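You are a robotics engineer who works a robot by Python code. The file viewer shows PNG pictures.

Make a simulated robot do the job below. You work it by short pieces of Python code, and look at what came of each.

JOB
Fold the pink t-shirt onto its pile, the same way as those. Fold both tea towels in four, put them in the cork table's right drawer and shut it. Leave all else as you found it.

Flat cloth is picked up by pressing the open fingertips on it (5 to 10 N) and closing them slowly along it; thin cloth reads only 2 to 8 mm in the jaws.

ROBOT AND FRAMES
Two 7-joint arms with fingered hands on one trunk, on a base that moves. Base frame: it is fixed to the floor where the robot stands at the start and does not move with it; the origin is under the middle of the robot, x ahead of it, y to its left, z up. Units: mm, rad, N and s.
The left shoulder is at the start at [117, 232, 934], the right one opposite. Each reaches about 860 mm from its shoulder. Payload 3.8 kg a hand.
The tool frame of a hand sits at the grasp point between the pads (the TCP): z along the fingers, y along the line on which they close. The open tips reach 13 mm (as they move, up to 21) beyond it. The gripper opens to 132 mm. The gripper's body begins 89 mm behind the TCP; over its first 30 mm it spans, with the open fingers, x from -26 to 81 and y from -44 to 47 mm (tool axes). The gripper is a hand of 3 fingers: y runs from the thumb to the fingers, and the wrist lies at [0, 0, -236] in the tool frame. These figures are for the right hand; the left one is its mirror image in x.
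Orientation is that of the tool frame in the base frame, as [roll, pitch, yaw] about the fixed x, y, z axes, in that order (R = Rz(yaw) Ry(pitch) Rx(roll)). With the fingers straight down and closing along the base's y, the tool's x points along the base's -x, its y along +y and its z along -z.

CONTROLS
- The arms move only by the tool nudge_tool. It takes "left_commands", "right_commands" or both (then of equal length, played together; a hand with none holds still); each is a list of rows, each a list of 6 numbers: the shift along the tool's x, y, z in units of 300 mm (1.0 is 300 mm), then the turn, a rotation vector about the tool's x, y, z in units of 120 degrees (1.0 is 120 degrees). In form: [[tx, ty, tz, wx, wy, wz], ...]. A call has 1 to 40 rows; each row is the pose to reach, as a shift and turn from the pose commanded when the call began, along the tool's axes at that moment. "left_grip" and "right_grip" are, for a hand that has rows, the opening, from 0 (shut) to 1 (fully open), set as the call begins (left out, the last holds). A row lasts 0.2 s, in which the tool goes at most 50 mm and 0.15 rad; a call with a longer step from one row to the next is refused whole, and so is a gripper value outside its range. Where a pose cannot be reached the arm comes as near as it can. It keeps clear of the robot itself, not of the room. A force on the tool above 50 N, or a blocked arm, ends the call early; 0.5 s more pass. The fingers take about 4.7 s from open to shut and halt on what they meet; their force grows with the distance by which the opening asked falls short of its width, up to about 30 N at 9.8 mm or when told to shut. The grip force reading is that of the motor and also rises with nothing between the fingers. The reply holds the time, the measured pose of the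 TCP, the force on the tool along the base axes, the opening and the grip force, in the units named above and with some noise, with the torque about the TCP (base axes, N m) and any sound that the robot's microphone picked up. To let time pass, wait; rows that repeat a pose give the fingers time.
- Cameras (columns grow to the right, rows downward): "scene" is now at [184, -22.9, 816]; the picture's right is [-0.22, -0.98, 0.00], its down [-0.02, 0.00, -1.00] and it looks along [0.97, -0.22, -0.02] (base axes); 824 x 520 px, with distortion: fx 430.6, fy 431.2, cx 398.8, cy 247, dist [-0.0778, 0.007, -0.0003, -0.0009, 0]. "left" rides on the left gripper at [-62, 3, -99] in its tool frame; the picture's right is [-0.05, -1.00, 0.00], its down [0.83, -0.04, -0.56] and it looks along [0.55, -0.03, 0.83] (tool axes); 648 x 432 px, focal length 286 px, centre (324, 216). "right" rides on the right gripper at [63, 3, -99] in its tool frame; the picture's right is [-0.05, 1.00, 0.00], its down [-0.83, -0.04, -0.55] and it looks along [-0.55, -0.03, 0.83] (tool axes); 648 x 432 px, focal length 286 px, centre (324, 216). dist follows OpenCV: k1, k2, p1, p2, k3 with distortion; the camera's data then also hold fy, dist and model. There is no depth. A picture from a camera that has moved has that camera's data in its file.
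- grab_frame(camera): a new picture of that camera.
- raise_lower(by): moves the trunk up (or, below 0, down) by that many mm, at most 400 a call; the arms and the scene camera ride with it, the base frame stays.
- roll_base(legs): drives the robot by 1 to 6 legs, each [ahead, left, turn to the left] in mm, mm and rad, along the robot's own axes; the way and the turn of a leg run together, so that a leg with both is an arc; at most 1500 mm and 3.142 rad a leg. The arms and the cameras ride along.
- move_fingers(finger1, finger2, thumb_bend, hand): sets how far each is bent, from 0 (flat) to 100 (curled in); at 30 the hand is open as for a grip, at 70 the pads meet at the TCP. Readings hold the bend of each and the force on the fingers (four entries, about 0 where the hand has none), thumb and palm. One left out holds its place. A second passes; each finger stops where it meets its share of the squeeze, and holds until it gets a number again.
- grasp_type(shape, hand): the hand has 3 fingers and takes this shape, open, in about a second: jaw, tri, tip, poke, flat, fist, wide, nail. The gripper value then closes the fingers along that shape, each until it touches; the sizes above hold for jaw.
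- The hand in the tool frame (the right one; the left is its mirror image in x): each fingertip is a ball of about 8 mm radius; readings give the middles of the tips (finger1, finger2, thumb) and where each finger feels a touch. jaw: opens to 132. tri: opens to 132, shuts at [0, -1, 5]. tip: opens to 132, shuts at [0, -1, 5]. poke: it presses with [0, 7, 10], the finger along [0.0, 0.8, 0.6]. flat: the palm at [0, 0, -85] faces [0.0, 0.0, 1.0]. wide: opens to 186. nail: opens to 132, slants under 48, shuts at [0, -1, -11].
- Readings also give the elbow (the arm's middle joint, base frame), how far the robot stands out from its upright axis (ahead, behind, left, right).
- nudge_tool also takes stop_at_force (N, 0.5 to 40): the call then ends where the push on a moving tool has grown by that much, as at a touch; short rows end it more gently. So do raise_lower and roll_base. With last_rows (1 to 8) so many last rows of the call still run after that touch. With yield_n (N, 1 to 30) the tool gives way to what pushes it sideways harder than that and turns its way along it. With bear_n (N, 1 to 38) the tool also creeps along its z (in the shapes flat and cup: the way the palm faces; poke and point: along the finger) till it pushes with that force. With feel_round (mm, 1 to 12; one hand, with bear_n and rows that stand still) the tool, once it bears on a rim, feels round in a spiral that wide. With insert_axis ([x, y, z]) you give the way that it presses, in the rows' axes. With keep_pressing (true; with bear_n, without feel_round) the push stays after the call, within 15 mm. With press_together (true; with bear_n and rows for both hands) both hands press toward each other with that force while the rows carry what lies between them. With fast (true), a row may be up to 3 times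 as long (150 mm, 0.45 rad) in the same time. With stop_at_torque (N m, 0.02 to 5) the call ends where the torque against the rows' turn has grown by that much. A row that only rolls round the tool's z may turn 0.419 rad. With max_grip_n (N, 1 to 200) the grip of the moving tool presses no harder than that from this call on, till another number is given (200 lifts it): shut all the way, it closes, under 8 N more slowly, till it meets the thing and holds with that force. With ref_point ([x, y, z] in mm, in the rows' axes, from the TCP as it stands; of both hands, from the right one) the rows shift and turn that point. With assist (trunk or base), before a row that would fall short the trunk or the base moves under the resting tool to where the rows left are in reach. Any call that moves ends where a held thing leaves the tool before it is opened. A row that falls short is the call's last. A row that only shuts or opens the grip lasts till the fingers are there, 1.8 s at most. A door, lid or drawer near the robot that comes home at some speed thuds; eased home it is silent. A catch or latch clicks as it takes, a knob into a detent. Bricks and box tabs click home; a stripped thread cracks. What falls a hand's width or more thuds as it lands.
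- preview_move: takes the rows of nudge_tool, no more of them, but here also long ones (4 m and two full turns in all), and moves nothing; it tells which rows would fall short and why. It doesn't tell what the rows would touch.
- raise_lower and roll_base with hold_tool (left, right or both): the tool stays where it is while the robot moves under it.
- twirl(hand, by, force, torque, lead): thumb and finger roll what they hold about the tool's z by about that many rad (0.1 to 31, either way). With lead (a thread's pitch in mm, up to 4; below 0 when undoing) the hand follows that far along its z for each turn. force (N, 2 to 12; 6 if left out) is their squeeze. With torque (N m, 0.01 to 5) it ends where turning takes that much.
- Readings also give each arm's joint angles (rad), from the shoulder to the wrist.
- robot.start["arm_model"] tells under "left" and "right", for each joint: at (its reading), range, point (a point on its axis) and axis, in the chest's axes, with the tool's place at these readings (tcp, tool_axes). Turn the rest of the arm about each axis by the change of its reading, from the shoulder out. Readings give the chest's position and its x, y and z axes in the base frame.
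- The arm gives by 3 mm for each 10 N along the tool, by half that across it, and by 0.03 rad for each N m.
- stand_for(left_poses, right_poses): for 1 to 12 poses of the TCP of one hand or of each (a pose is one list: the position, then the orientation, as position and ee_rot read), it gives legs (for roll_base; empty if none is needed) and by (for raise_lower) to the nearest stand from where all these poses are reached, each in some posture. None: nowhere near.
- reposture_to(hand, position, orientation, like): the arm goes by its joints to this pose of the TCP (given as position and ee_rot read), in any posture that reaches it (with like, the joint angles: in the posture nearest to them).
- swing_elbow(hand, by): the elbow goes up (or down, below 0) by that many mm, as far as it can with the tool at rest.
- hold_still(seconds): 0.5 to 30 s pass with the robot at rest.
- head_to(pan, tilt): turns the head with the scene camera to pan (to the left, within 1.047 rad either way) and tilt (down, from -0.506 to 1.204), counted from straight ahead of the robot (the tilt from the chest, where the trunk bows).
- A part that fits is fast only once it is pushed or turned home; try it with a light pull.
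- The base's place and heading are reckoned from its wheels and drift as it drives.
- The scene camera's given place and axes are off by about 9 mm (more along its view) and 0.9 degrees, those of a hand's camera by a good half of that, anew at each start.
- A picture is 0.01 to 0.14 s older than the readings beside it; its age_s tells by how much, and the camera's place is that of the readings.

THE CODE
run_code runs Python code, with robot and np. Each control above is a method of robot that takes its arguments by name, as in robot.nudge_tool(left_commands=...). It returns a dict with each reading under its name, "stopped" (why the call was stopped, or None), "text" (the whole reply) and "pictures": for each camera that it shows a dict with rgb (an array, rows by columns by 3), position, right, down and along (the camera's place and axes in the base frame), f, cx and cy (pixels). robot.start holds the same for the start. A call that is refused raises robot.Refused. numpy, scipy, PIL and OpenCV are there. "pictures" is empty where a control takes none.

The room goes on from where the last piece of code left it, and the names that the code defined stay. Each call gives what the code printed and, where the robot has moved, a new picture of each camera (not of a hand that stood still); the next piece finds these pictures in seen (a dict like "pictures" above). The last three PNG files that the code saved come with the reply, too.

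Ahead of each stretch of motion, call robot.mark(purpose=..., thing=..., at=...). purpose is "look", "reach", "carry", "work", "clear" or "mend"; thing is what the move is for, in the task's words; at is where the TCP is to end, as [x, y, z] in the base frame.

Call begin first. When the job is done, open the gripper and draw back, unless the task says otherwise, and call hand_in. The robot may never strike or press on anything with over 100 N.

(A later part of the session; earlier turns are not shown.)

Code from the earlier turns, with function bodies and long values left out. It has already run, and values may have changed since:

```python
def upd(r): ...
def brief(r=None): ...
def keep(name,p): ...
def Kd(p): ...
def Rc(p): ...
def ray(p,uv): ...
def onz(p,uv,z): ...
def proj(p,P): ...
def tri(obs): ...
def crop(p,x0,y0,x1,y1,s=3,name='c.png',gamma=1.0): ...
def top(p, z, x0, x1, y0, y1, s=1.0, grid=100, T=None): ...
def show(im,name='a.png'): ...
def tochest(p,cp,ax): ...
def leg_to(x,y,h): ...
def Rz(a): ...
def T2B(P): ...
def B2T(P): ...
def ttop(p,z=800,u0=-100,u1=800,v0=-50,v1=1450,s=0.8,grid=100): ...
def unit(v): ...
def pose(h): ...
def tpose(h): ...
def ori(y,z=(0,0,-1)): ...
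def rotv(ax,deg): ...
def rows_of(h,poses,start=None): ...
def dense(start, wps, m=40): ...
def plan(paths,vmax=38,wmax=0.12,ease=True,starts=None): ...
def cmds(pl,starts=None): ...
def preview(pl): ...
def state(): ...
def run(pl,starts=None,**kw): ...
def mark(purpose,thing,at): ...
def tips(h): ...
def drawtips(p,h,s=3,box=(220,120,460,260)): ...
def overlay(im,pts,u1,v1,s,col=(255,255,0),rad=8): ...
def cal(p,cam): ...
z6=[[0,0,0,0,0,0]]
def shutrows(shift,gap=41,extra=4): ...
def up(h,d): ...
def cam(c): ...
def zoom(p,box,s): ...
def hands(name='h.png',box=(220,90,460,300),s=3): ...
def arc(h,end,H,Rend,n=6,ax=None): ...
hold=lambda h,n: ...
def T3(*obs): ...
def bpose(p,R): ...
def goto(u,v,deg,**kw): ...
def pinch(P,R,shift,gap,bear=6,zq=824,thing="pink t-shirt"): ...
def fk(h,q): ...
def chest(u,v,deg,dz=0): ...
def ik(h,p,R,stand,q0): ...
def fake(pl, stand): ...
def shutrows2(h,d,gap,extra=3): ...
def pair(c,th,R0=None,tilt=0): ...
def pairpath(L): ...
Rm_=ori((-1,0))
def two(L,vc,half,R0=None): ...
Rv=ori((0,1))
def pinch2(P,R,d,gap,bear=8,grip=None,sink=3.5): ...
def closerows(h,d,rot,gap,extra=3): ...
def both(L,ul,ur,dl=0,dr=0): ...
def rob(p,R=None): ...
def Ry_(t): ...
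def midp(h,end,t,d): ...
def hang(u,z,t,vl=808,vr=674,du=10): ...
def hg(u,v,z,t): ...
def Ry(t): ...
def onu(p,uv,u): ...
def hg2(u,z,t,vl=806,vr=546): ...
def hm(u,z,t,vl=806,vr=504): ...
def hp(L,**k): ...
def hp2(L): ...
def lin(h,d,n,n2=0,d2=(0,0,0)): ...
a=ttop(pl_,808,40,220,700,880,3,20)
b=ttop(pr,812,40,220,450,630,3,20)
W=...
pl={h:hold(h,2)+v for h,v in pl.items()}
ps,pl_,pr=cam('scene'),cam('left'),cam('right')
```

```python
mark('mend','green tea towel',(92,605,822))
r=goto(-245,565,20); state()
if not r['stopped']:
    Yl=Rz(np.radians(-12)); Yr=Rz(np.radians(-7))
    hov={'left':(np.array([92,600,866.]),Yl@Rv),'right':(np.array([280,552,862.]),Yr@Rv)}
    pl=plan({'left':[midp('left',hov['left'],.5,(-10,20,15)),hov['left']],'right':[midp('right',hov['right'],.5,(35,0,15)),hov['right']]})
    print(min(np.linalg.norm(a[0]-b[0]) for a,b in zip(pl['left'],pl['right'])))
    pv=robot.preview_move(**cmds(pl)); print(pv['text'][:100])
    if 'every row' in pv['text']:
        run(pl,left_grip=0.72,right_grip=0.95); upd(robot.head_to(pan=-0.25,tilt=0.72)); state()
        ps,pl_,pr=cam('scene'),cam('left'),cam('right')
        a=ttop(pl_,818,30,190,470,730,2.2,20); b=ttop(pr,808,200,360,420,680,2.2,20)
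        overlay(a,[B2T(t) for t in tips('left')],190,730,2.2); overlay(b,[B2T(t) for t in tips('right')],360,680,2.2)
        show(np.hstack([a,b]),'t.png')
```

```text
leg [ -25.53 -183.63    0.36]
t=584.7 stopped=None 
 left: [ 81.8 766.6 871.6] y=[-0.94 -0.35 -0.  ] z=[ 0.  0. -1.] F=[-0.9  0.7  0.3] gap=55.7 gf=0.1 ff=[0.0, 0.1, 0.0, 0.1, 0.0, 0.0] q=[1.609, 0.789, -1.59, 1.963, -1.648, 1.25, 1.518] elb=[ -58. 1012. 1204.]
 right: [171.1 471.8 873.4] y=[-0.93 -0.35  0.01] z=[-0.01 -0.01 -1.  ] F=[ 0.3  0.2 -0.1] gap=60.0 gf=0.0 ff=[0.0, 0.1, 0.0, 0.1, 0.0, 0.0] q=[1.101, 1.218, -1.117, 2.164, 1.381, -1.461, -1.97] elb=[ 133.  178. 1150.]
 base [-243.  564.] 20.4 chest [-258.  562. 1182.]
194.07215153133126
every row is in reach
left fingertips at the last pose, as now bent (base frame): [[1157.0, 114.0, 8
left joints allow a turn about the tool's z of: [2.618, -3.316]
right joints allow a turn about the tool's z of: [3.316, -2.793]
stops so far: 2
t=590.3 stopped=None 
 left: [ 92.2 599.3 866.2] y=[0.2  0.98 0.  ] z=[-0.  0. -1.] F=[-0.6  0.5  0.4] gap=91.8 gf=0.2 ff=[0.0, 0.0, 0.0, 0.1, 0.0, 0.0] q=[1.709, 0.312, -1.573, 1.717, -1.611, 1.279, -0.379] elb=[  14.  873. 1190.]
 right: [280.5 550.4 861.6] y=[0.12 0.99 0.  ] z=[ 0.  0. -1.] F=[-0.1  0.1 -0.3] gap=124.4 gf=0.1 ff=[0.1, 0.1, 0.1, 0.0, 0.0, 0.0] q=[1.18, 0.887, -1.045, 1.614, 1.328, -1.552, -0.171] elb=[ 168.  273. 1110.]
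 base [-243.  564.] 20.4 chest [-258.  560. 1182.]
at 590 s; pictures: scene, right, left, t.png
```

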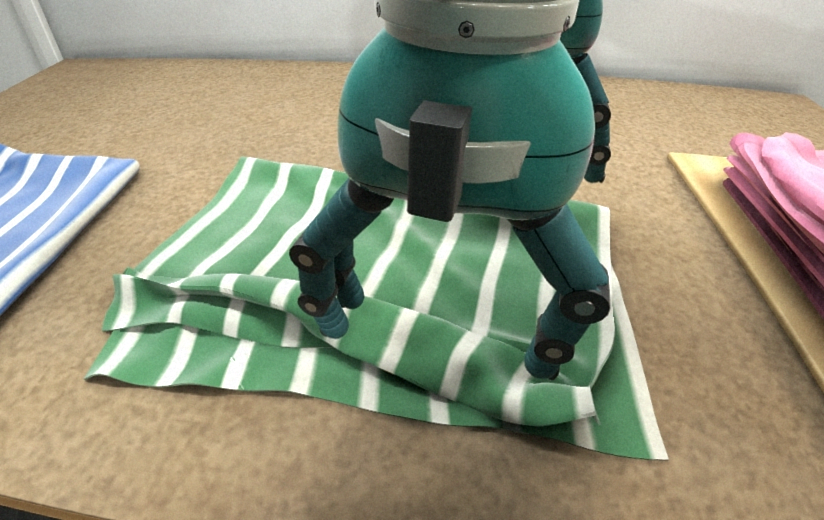

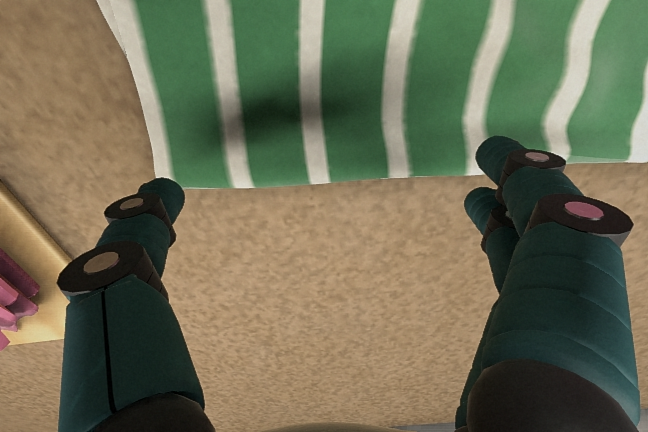

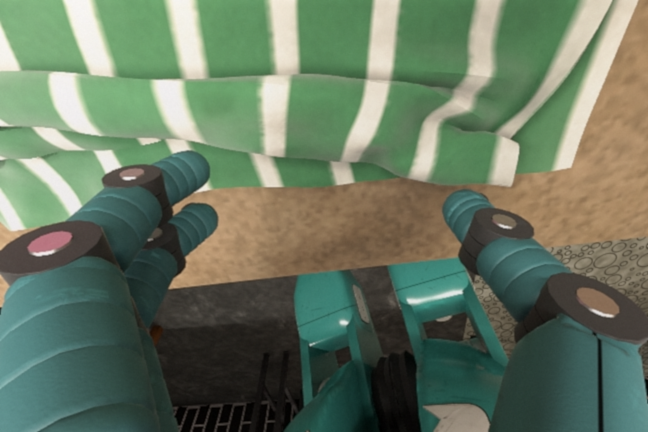

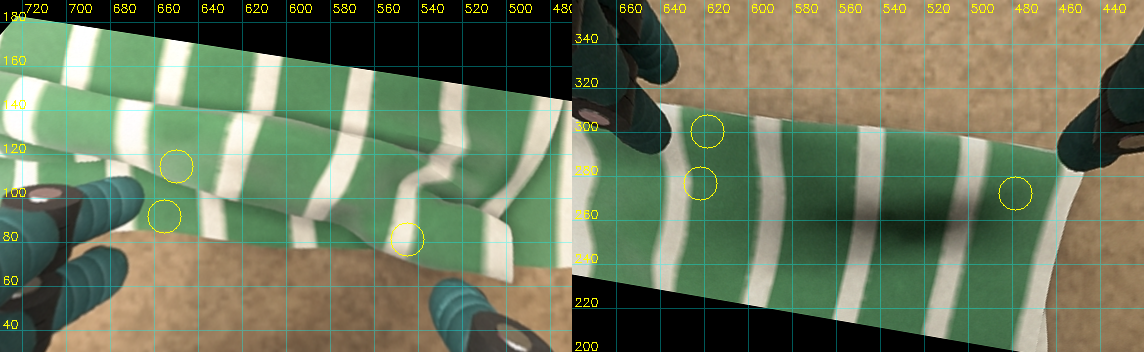

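```python
Rl=Ry(-7)@Rz(np.radians(-22))@rotv((1,0,0),2)@Rv
Rr=Ry(7)@Rz(np.radians(-4))@rotv((1,0,0),1.3)@Rv
Pl=np.array([101,582,829.]); Pr=np.array([270,550,821.])
pl=plan({'left':[(Pl+[-3,4,24],Rl),(Pl,Rl)],'right':[(Pr+[6,0,26],Rr),(Pr,Rr)]},vmax=9)
full={h:v+[(v[-1][0]+[66,0,-4],v[-1][1])] for h,v in pl.items()}
pv=robot.preview_move(**cmds(full)); print(pv['text'][:100])
if 'every row' in pv['text']:
    run(pl,left_grip=0.54)
    upd(robot.nudge_tool(left_commands=z6*8,right_commands=z6*8,bear_n=3.5)); state()
    print([B2T(t).round(1) for t in tips('left')],[B2T(t).round(1) for t in tips('right')])
```

```text
every row is in reach
left fingertips at the last pose, as now bent (base frame): [[1238.0, 79.0, 82
left joints allow a turn about the tool's z of: [2.618, -4.014]
right joints allow a turn about the tool's z of: [3.316, -2.618]
stops so far: 2
t=594.1 stopped=None 
 left: [101.6 581.8 823.5] y=[0.37 0.92 0.07] z=[ 0.14  0.02 -0.99] F=[-0.8  0.4  1.1] gap=70.8 gf=0.0 ff=[0.0, 0.1, 0.1, 0.0, 0.0, 0.1] q=[1.686, 0.22, -1.67, 1.705, -1.822, 1.204, -0.414] elb=[  18.  848. 1172.]
 right: [269.  550.  814.9] y=[0.08 1.   0.01] z=[-0.12  0.02 -0.99] F=[-0.1 -1.1  4.5] gap=124.9 gf=0.0 ff=[0.0, 0.1, 0.0, 0.1, 0.0, 0.0] q=[1.115, 0.829, -1.052, 1.485, 1.377, -1.506, -0.316] elb=[ 161.  281. 1084.]
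 base [-243.  564.] 20.4 chest [-258.  560. 1182.]
[array([129.1, 618.3, 823.8]), array([107.2, 626.4, 820. ]), array([ 85.2, 540.5, 816.1])] [array([261.8, 621.1, 812.5]), array([286.3, 619.4, 809.6]), array([263.3, 478. , 810.4])]
at 594 s; pictures: scene, right, left
```

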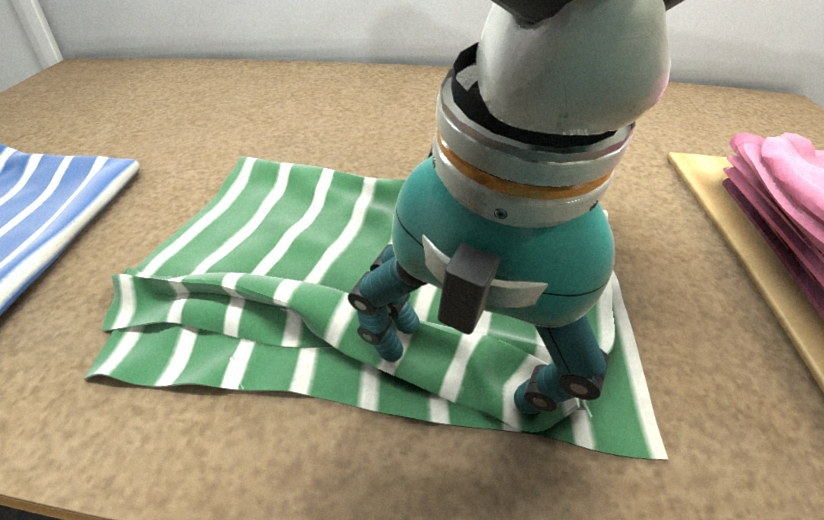

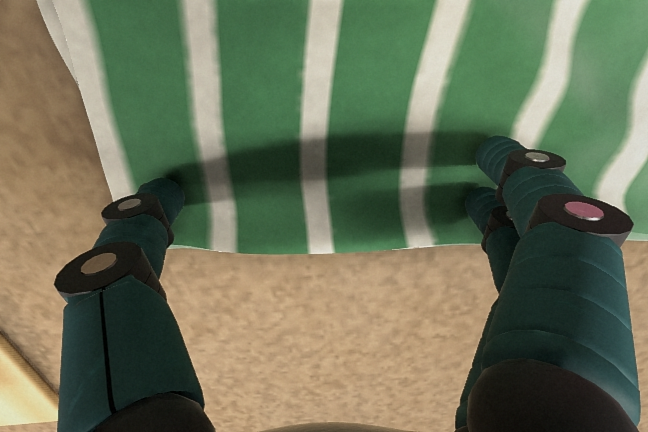

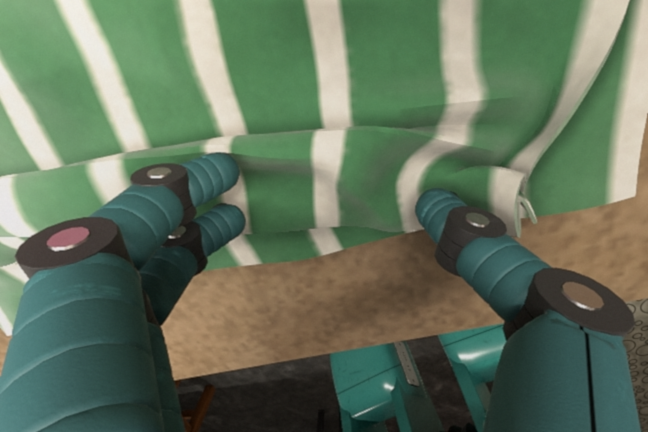

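```python
Rl2=Ry(-7)@Rz(np.radians(-22))@rotv((1,0,0),-0.5)@Rv
p0=tpose('left')[0]; p1=tpose('right')[0]
pl=plan({'left':[(p0+[0,0,-2],Rl2)],'right':[(p1,tpose('right')[1])]},vmax=2,wmax=0.02); run(pl,bear_n=3.5)
p0=tpose('left')[0]; p1,R1=tpose('right')
pl=plan({'left':[(p0+[64,-4,-1],Rl2)],'right':[(p1+[66,-3,0],R1)]},vmax=8); run(pl,bear_n=3.5); state()
run(plan({'left':[up('left',(0,0,42))],'right':[up('right',(0,0,46))]},vmax=16))
ps,pl_,pr=cam('scene'),cam('left'),cam('right')
a=ttop(pl_,812,30,240,450,730,2,20); b=ttop(pr,808,200,410,420,700,2,20)
show(np.hstack([a,b]),'t.png'); crop(ps,60,130,700,480,2,'c.png',0.7)
```

```text
left joints allow a turn about the tool's z of: [2.618, -4.014]
right joints allow a turn about the tool's z of: [3.491, -2.618]
stops so far: 2
left joints allow a turn about the tool's z of: [2.269, -4.189]
right joints allow a turn about the tool's z of: [3.665, -2.443]
stops so far: 2
t=598.4 stopped=None 
 left: [164.9 577.8 819.3] y=[0.37 0.93 0.04] z=[ 0.12 -0.01 -0.99] F=[-2.1  0.2  2.6] gap=71.1 gf=0.1 ff=[0.0, 0.1, 0.0, 0.0, 0.0, 0.0] q=[1.658, 0.169, -1.63, 1.421, -1.728, 1.168, -0.67] elb=[  19.  835. 1159.]
 right: [333.4 548.9 812.7] y=[0.08 1.   0.01] z=[-0.12  0.02 -0.99] F=[-2.2  0.5  3.4] gap=124.4 gf=0.0 ff=[0.1, 1.5, 0.1, 0.0, 2.3, 0.0] q=[1.19, 0.731, -1.045, 1.14, 1.391, -1.506, -0.548] elb=[ 169.  319. 1090.]
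 base [-243.  564.] 20.4 chest [-259.  560. 1182.]
left joints allow a turn about the tool's z of: [2.269, -3.665]
right joints allow a turn about the tool's z of: [3.491, -2.443]
stops so far: 2
at 600 s; pictures: scene, right, left, t.png, c.png
```

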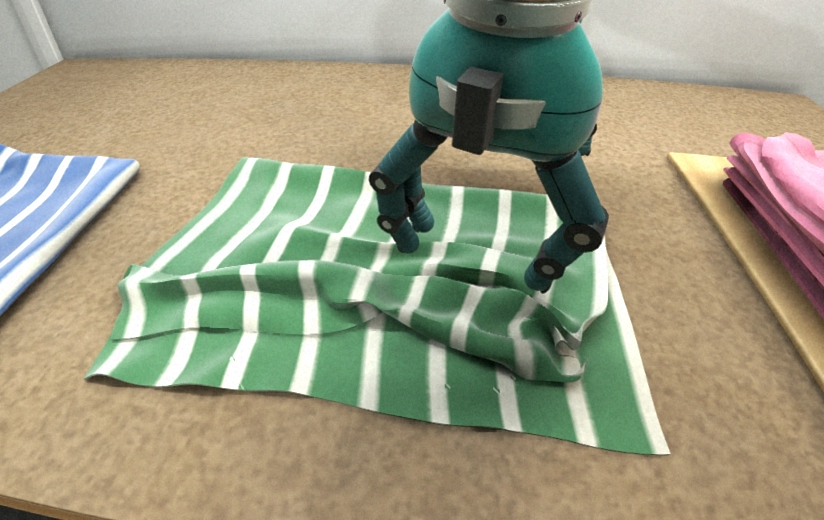

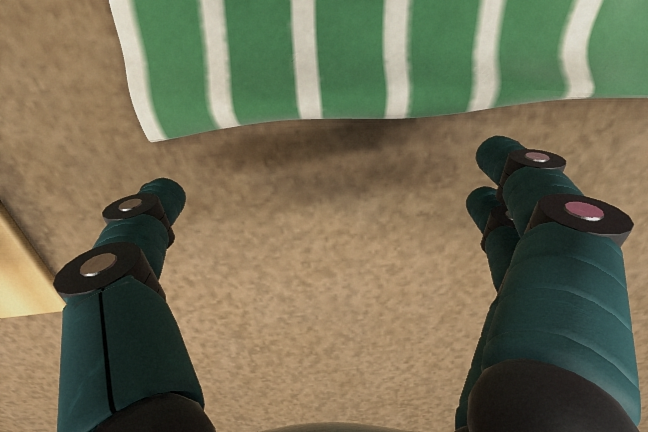

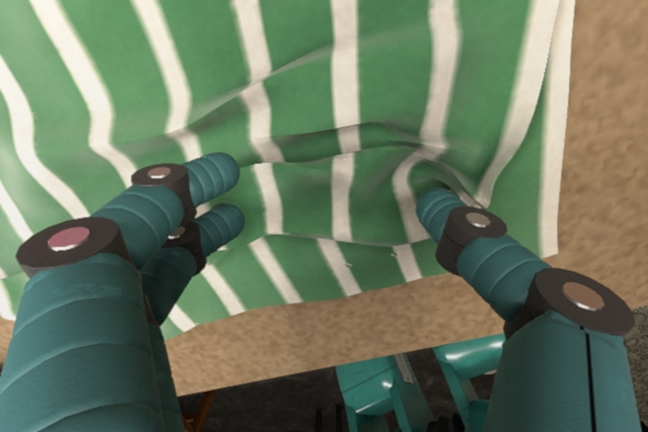

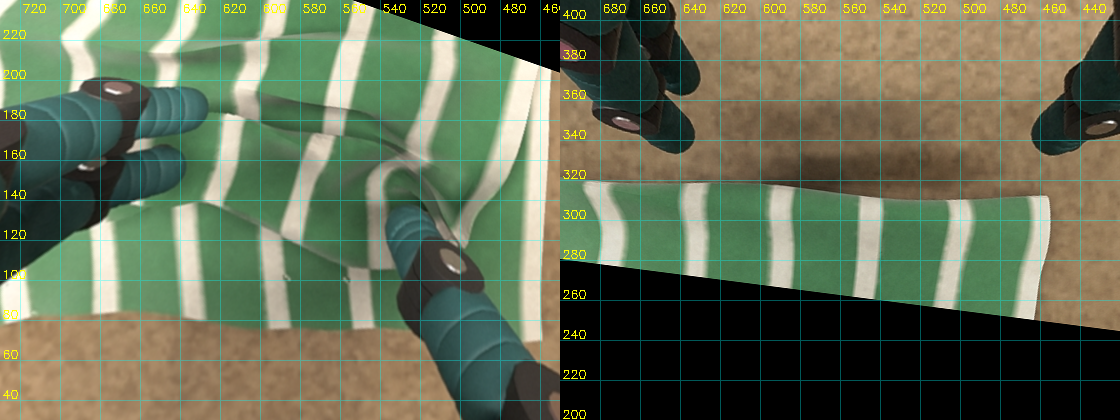

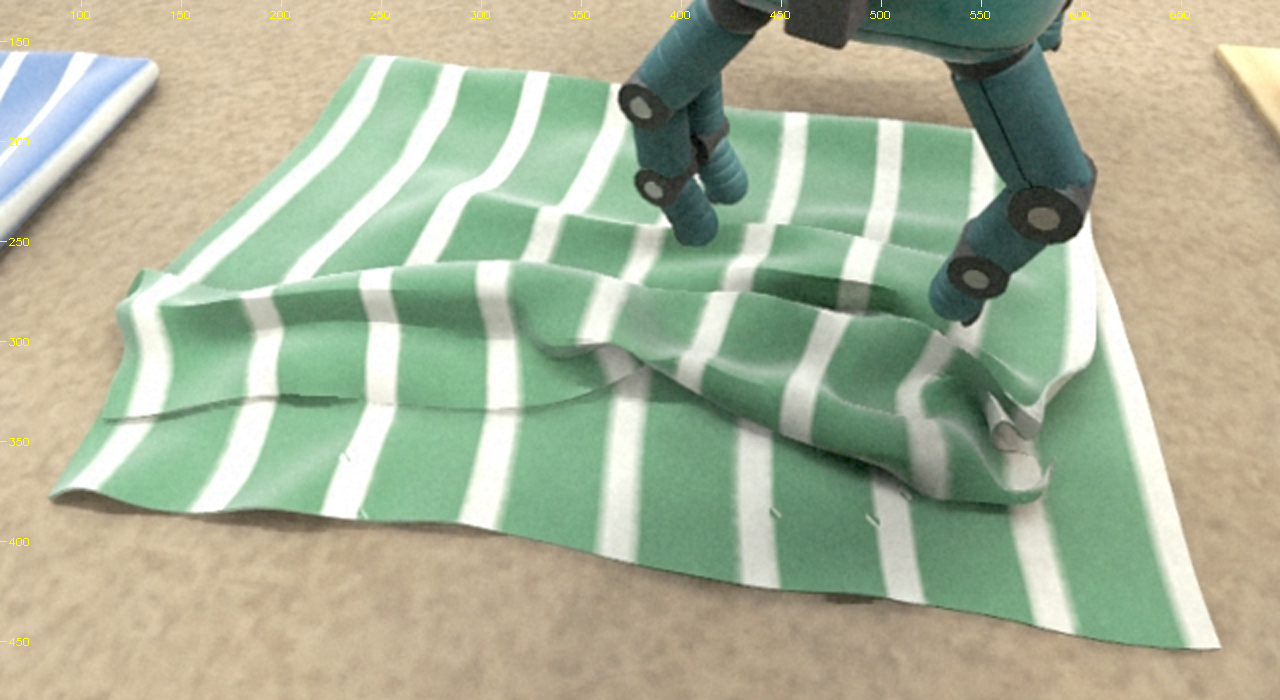

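```python
S=(-250,645,0)
mark('mend','green tea towel',(305,800,816))
hov=fake({'left':[(np.array([312,797,872.]),Rm_)],'right':[(np.array([282,484,872.]),Rm_)]},S)
pl=plan({'left':[midp('left',hov['left'][0],.3,(-10,10,22)),midp('left',hov['left'][0],.65,(0,0,20)),hov['left'][0]],'right':[midp('right',hov['right'][0],.25,(5,-10,10)),midp('right',hov['right'][0],.55,(5,-10,12)),hov['right'][0]]})
pv=robot.preview_move(**cmds(pl)); print(pv['text'][:100])
if 'every row' in pv['text']:
    r=run(pl,left_grip=0.36,right_grip=0.36)
    if not r['stopped']:
        r=goto(*S); upd(robot.head_to(pan=0,tilt=0.62)); state()
        ps,pl_,pr=cam('scene'),cam('left'),cam('right')
        a=ttop(pl_,807,230,390,720,880,3,20); b=ttop(pr,807,210,370,420,580,3,20)
        overlay(a,[B2T(t) for t in tips('left')],390,880,3); overlay(b,[B2T(t) for t in tips('right')],370,580,3)
        show(np.hstack([a,b]),'t.png'); show(ttop(ps,805,0,400,420,900,1.6,50),'s.png')
```

```text
every row is in reach
left fingertips at the last pose, as now bent (base frame): [[1324.0, 335.0, 8
left joints allow a turn about the tool's z of: [3.665, -2.269]
right joints allow a turn about the tool's z of: [5.585, -0.698]
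stops so far: 2
leg [ 7.89 81.47 -0.36]
t=608.4 stopped=None 
 left: [313.  793.9 869.6] y=[-1.    0.01  0.  ] z=[-0. -0. -1.] F=[-0.6  0.4  0.2] gap=47.8 gf=0.0 ff=[0.1, 0.1, 0.1, 0.0, 0.1, 0.1] q=[1.555, 0.703, -1.515, 1.176, -1.478, 1.306, 0.777] elb=[  89.  977. 1181.]
 right: [280.  480.6 871.9] y=[-1.  0.  0.] z=[-0.  0. -1.] F=[-0.3  0.3 -0.3] gap=47.1 gf=0.1 ff=[0.0, 0.0, 0.1, 0.0, 0.1, 0.1] q=[1.316, 0.749, -1.121, 1.367, 1.374, -1.536, -2.293] elb=[  63.  277. 1125.]
 base [-252.  648.] -0.3 chest [-265.  647. 1182.]
at 608 s; pictures: scene, right, left, t.png, s.png
```

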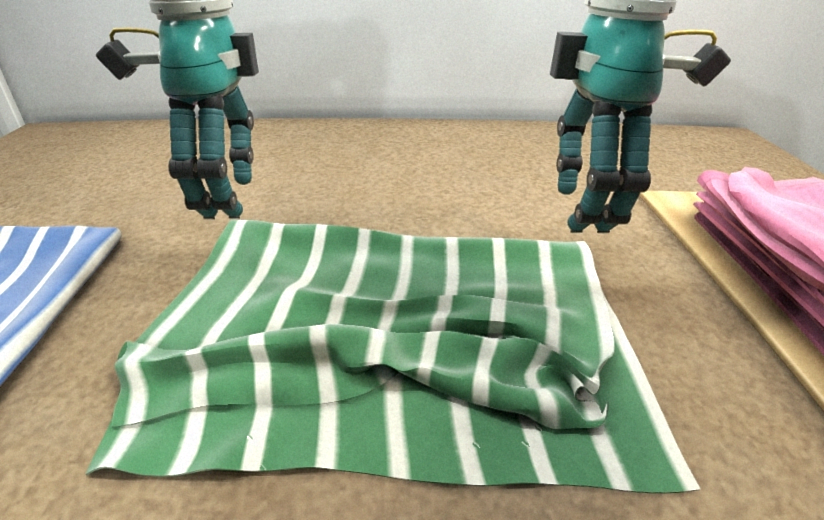

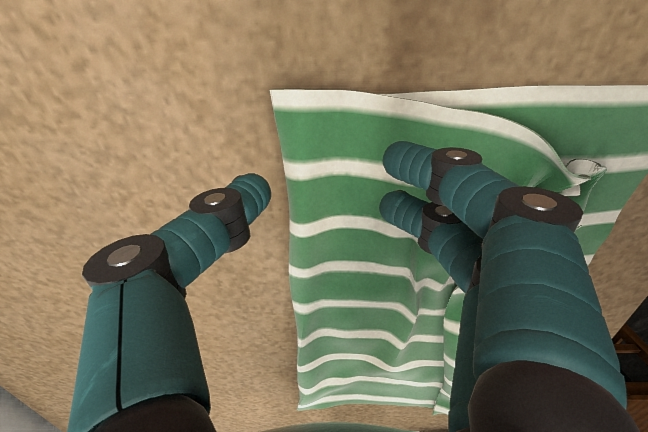

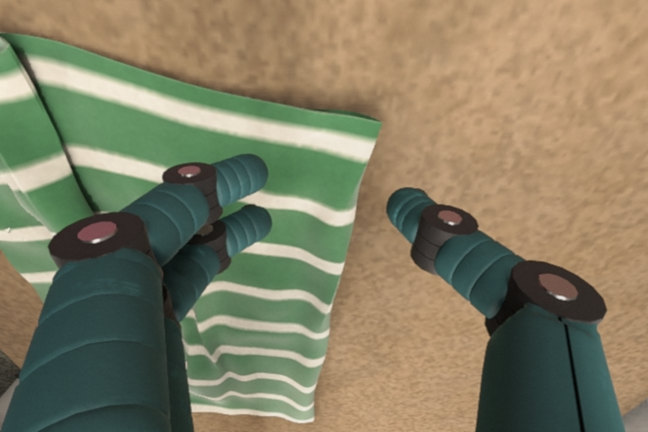

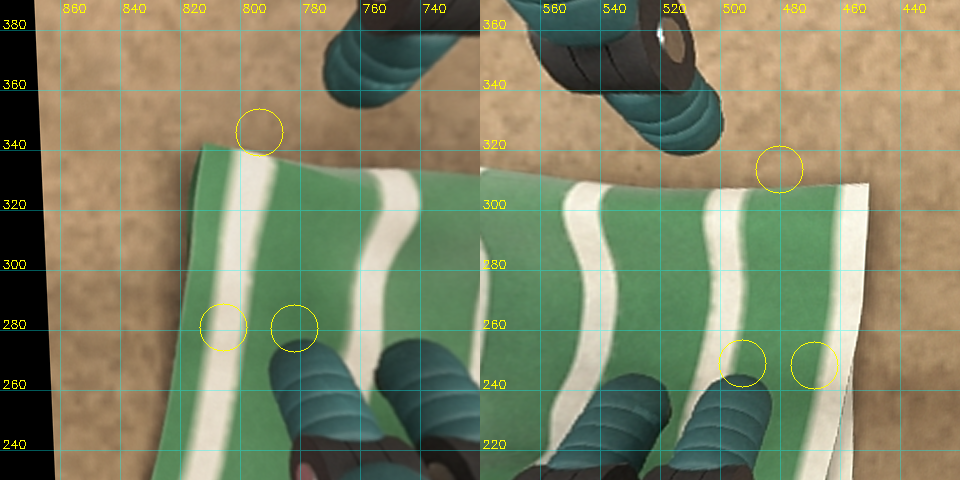

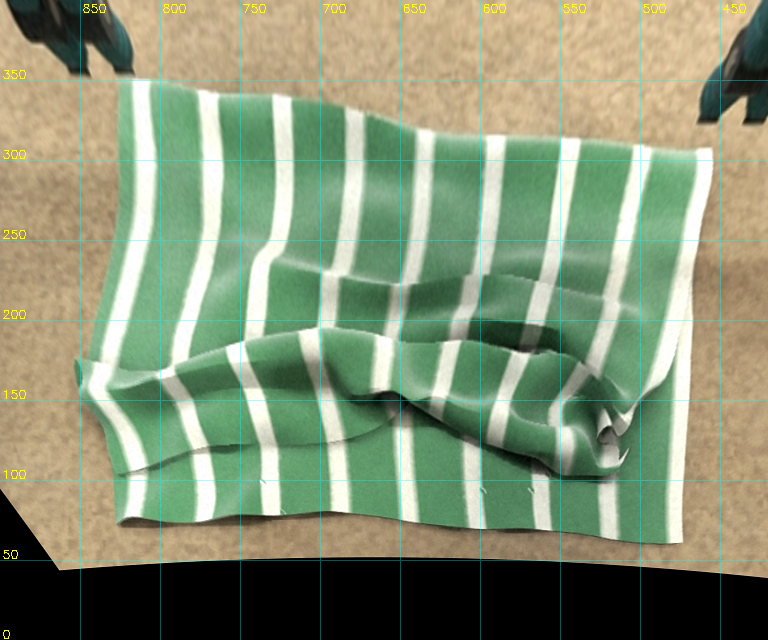

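```python
mark('reach','green tea towel',(300,792,816))
Rl=Ry(4)@Rm_; Rr=Ry(1.5)@Rm_
Pl=np.array([315,790,823.]); Pr=np.array([273,477,820.])
run(plan({'left':[(Pl+[0,1,22],Rl),(Pl,Rl)],'right':[(Pr+[2,1,24],Rr),(Pr,Rr)]},vmax=14),left_grip=0.36,right_grip=0.31)
upd(robot.nudge_tool(left_commands=z6*7,right_commands=z6*7,bear_n=9)); state()
print([B2T(t).round(1) for t in tips('left')],[B2T(t).round(1) for t in tips('right')])
hands(box=(200,90,460,300),s=2.5)
```

```text
left joints allow a turn about the tool's z of: [3.665, -2.269]
right joints allow a turn about the tool's z of: [5.76, -0.698]
stops so far: 2
t=611.9 stopped=None 
 left: [314.7 789.7 820.7] y=[-1.    0.    0.06] z=[-0.06  0.   -1.  ] F=[-1.1  1.5  9.5] gap=46.2 gf=0.1 ff=[0.1, 0.0, 0.1, 0.1, 9.3, 0.0] q=[1.491, 0.583, -1.525, 0.976, -1.463, 1.299, 0.684] elb=[  94.  948. 1147.]
 right: [273.  477.4 815.2] y=[-1.    0.    0.02] z=[-0.02  0.   -1.  ] F=[-1.2 -0.7  7.8] gap=40.7 gf=0.0 ff=[0.0, 0.1, 0.1, 0.0, 0.0, 0.1] q=[1.237, 0.707, -1.148, 1.307, 1.321, -1.457, -2.325] elb=[  57.  282. 1096.]
 base [-252.  648.] -0.3 chest [-267.  648. 1182.]
[array([282.4, 801.4, 817. ]), array([282.2, 777.7, 817.6]), array([345.9, 789.8, 814.1])] [array([245.3, 465.1, 810.3]), array([245.7, 489.6, 810.7]), array([302.5, 476.7, 810.8])]
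at 612 s; pictures: scene, right, left, h.png
```

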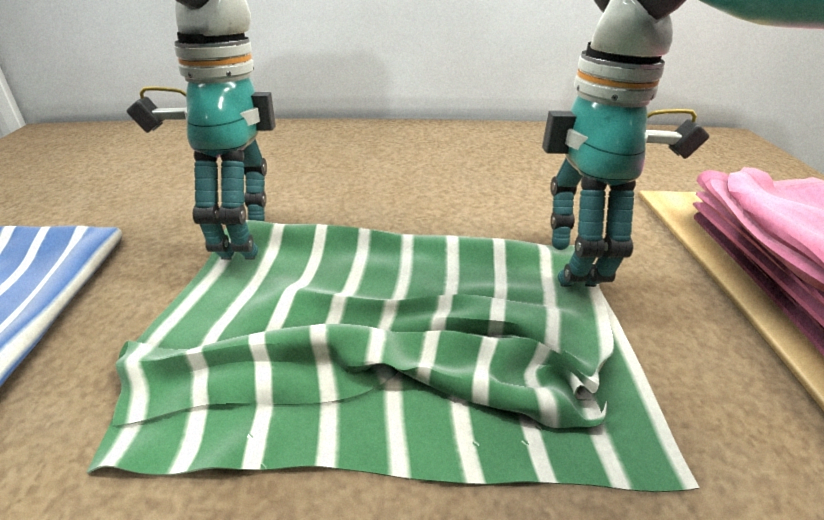

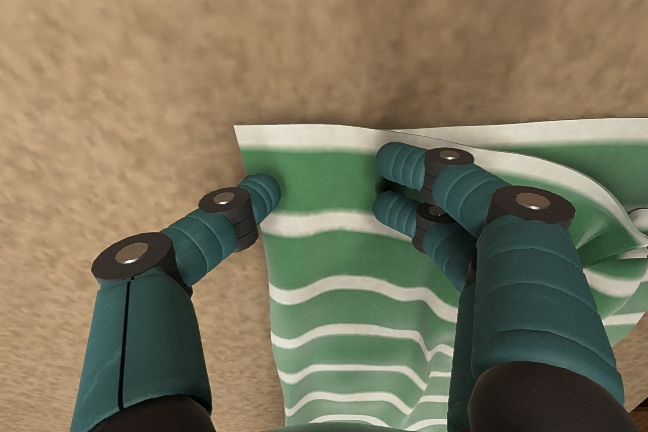

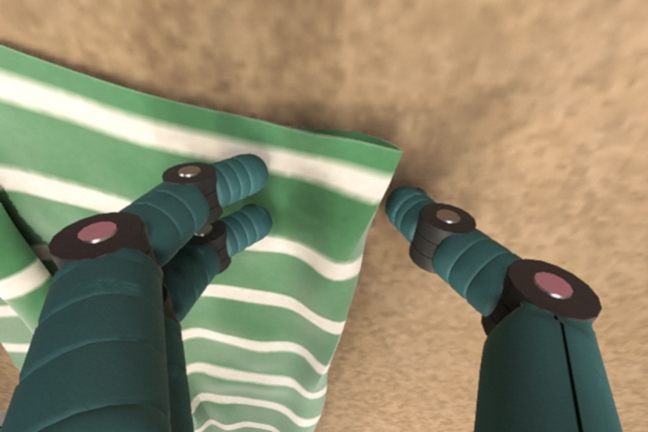

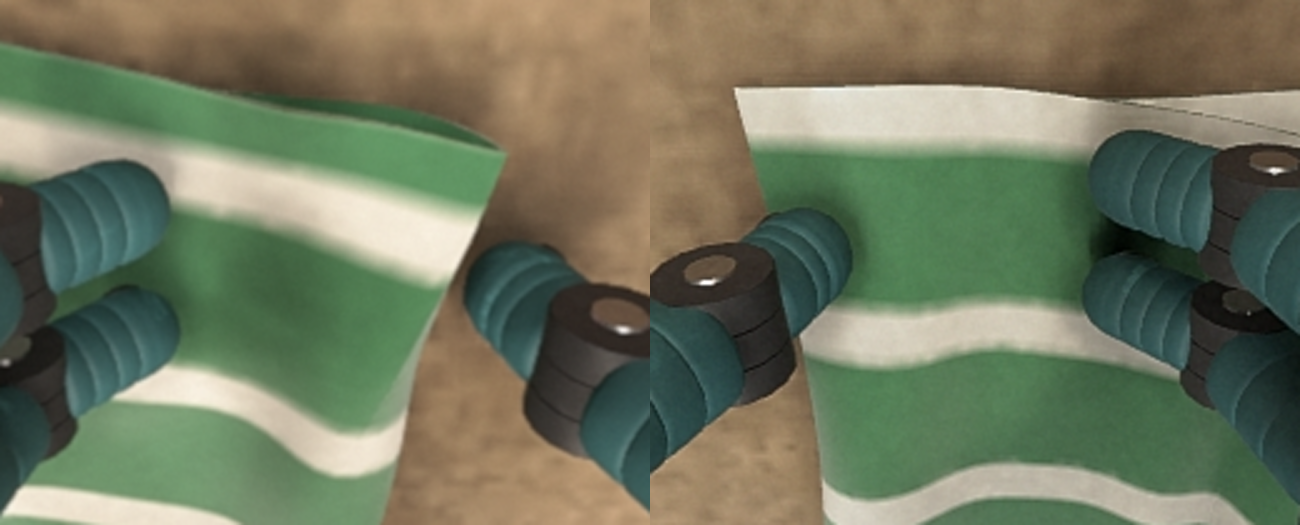

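```python
r=upd(robot.nudge_tool(left_commands=closerows('left',(-19,0,-5),(0,4,0),47,5),right_commands=closerows('right',(10,0,-5),(0,1,0),47,5),left_grip=0,right_grip=0,bear_n=9)); state()
a=np.hstack([zoom(cam('left'),(200,90,460,300),2),zoom(cam('right'),(200,90,460,300),2)])
if min(r['left_finger_gap'],r['right_finger_gap'])>3:
    r=run(plan({'left':[(np.array([290,790,868.]),Ry(3)@Rm_)],'right':[(np.array([278,478,866.]),Rm_)]},vmax=14)); state()
show(np.vstack([a,np.hstack([zoom(cam('left'),(200,90,460,300),2),zoom(cam('right'),(200,90,460,300),2)])]),'h.png')
```

```text
t=615.3 stopped=None 
 left: [296.7 789.6 819.3] y=[-0.99  0.    0.13] z=[-0.13  0.   -0.99] F=[0.5 0.7 8.1] gap=10.8 gf=30.1 ff=[0.0, 0.0, 0.2, 0.0, 0.1, 0.1] q=[1.48, 0.581, -1.518, 0.977, -1.422, 1.354, 0.67] elb=[  92.  949. 1145.]
 right: [282.9 477.5 811.9] y=[-1.    0.    0.04] z=[-0.04  0.   -1.  ] F=[-1.7 -0.6  9.7] gap=10.8 gf=30.3 ff=[0.0, 0.1, 0.0, 0.0, 0.0, 0.0] q=[1.25, 0.668, -1.148, 1.216, 1.335, -1.461, -2.377] elb=[  61.  294. 1095.]
 base [-252.  648.] -0.3 chest [-267.  648. 1182.]
left joints allow a turn about the tool's z of: [3.665, -2.094]
right joints allow a turn about the tool's z of: [5.585, -0.698]
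stops so far: 2
t=617.2 stopped=None 
 left: [289.9 789.9 864.2] y=[-1.    0.    0.06] z=[-0.06 -0.   -1.  ] F=[-0.7 -1.3  0.2] gap=9.9 gf=30.1 ff=[0.0, 0.1, 0.1, 0.0, 0.0, 0.0] q=[1.543, 0.712, -1.51, 1.222, -1.452, 1.34, 0.808] elb=[  88.  981. 1178.]
 right: [277.9 477.7 861.3] y=[-1.   -0.    0.01] z=[-0.01 -0.   -1.  ] F=[-0.2  1.9 -0.5] gap=9.2 gf=30.3 ff=[0.0, 0.0, 0.1, 0.1, 0.0, 0.0] q=[1.29, 0.745, -1.11, 1.365, 1.353, -1.531, -2.302] elb=[  61.  276. 1118.]
 base [-252.  648.] -0.3 chest [-265.  647. 1182.]
at 617 s; pictures: scene, right, left, h.png
```

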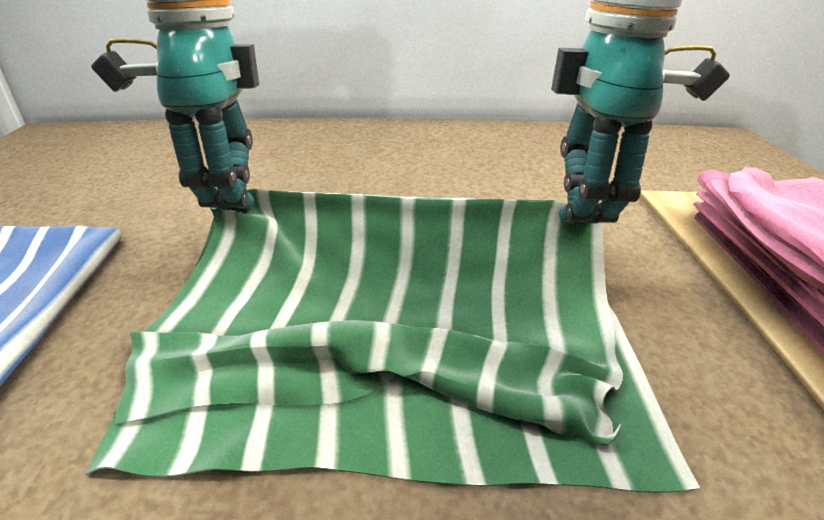

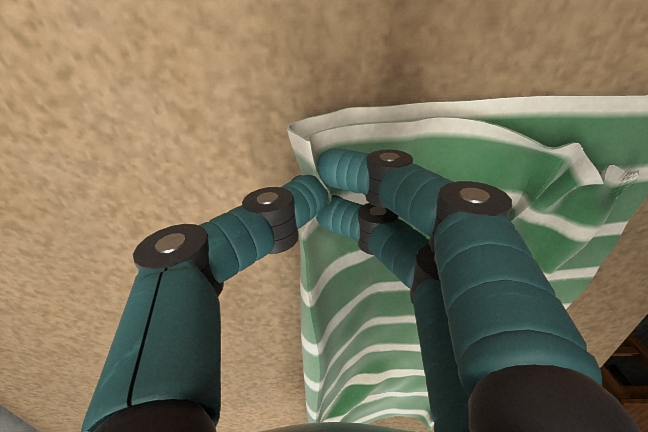

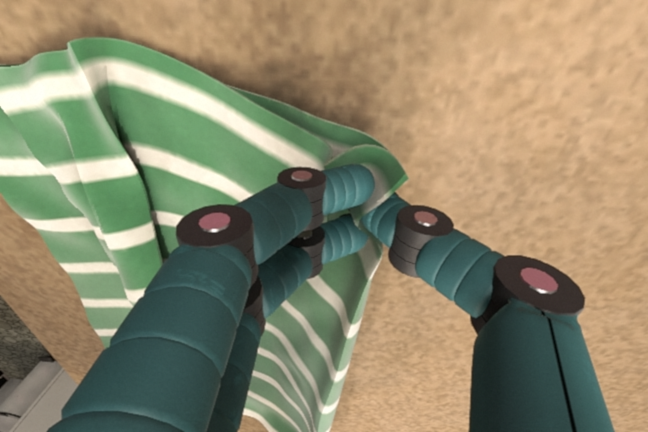

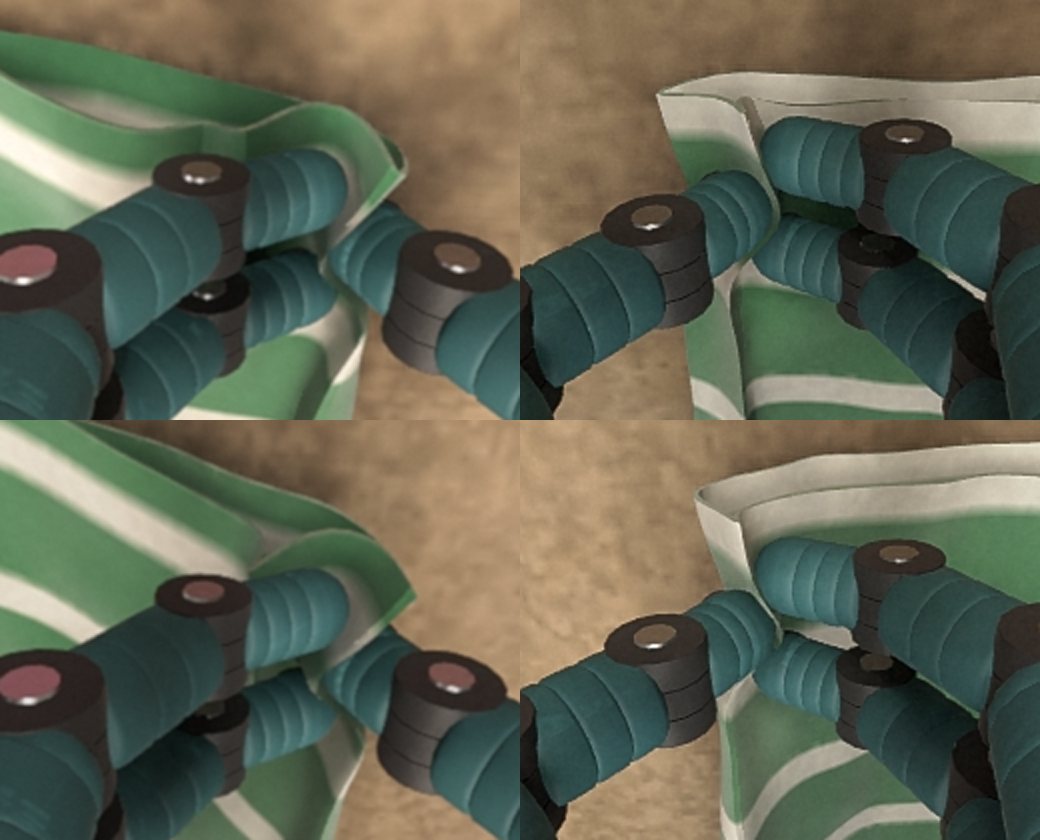

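```python
mark('mend','green tea towel',(150,789,1090))
def hm3(L,vl=789,vr=480,dz=0):
    return {'left':[(np.array([u,vl,z+2.]),Ry(t)@Rm_) for u,z,t in L],'right':[(np.array([u,vr,z+dz*1.]),Ry(t)@Rm_) for u,z,t in L]}
pl=plan(hm3([(235,950,-4),(175,1040,-14),(150,1095,-20)]),vmax=26)
pv=robot.preview_move(**cmds(pl)); print(pv['text'][:100])
if 'every row' in pv['text']:
    r=run(pl); state()
    ps,pl_,pr=cam('scene'),cam('left'),cam('right'); crop(ps,0,0,824,520,1.5,'c.png',0.55)
```

```text
every row is in reach
left fingertips at the last pose, as now bent (base frame): [[1260.0, 254.0, 1
left joints allow a turn about the tool's z of: [4.363, -1.396]
right joints allow a turn about the tool's z of: [4.712, -1.222]
stops so far: 2
t=620.5 stopped=None 
 left: [ 148.9  788.  1096.3] y=[-0.94 -0.   -0.35] z=[ 0.35  0.   -0.94] F=[-0.7  0.5  0.1] gap=9.7 gf=29.5 ff=[0.0, 0.0, 0.0, 0.0, 0.1, 0.1] q=[1.934, 1.204, -1.337, 2.239, -1.501, 1.468, 1.482] elb=[   4. 1080. 1326.]
 right: [ 150.2  480.8 1094.4] y=[-0.94  0.   -0.34] z=[ 0.34 -0.   -0.94] F=[ 0.1  0.4 -0.6] gap=7.6 gf=29.9 ff=[0.0, 0.0, 0.0, 0.0, 0.1, 0.0] q=[1.567, 1.152, -0.904, 2.231, 1.557, -1.73, -1.735] elb=[  13.  196. 1248.]
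 base [-252.  648.] -0.3 chest [-265.  648. 1182.]
at 621 s; pictures: scene, right, left, c.png
```

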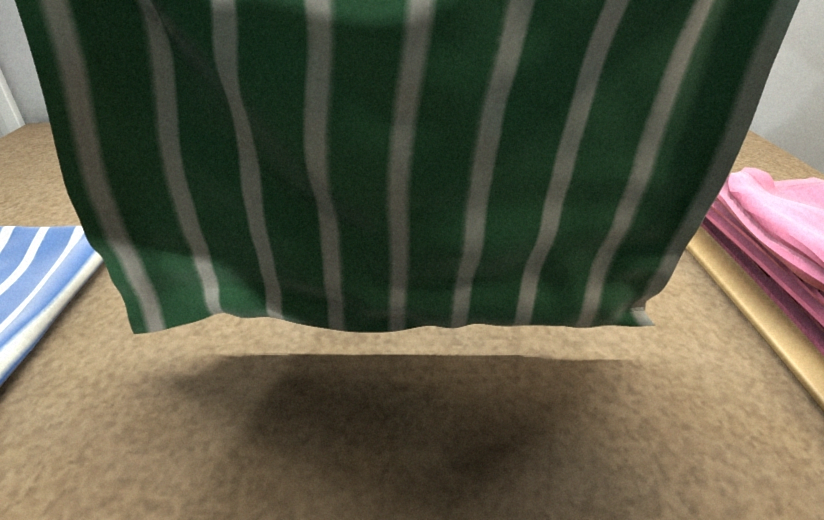

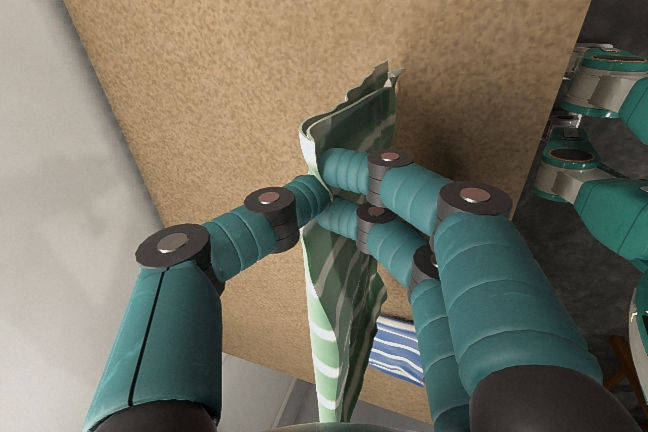

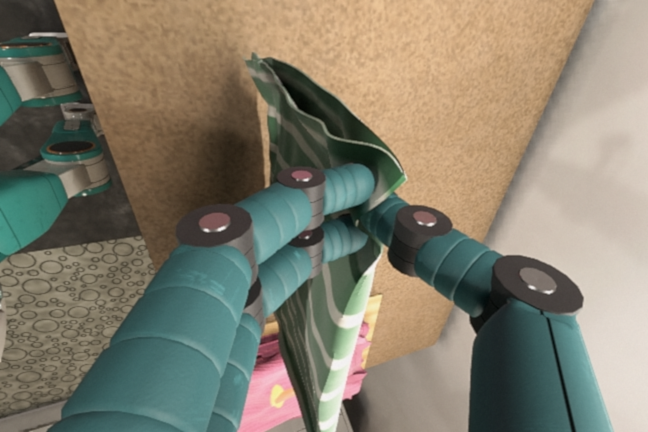

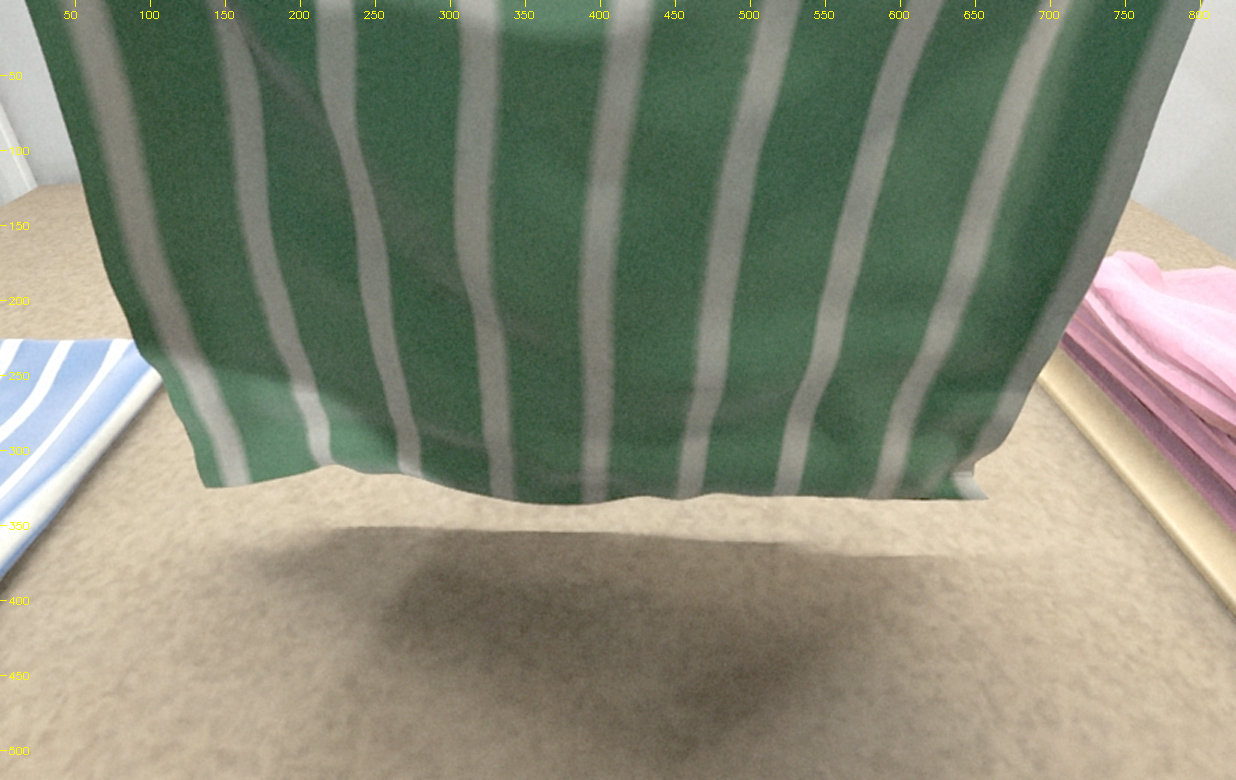

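```python
mark('work','green tea towel',(306,789,828))
A=[(90,1085,-15),(48,1060,-10)]; B=[(52,1040,-10),(88,1015,-9),(185,928,-6),(275,848,-3),(306,825,0)]
pv=robot.preview_move(**cmds(plan(hm3(A+B),vmax=24))); print(pv['text'][:100])
if 'every row' in pv['text']:
    r=run(plan(hm3(A),vmax=18))
    if not r['stopped']:
        r=run(plan(hm3(B),vmax=15)); state()
        ps,pl_,pr=cam('scene'),cam('left'),cam('right'); show(ttop(ps,805,0,400,420,900,1.6,50),'s.png')
```

```text
every row is in reach
left fingertips at the last pose, as now bent (base frame): [[1407.0, 200.0, 8
left joints allow a turn about the tool's z of: [4.712, -1.396]
right joints allow a turn about the tool's z of: [4.538, -1.396]
stops so far: 2
left joints allow a turn about the tool's z of: [3.665, -2.094]
right joints allow a turn about the tool's z of: [6.283, -0.524]
stops so far: 2
t=630.1 stopped=None 
 left: [304.7 788.9 826.9] y=[-1.  0.  0.] z=[-0.  0. -1.] F=[-0.8  0.   0.1] gap=9.4 gf=30.1 ff=[0.1, 0.0, 0.0, 0.1, 0.0, 0.1] q=[1.485, 0.665, -1.515, 1.166, -1.539, 1.255, 0.806] elb=[  88.  974. 1155.]
 right: [304.4 480.8 824.1] y=[-1. -0. -0.] z=[ 0.  0. -1.] F=[-0.6  0.6 -0.3] gap=4.6 gf=29.9 ff=[0.1, 0.0, 0.1, 0.0, 0.1, 0.0] q=[1.304, 0.658, -1.182, 1.169, 1.351, -1.429, -2.396] elb=[  69.  302. 1108.]
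 base [-252.  648.] -0.3 chest [-265.  647. 1182.]
at 630 s; pictures: scene, right, left, s.png
```

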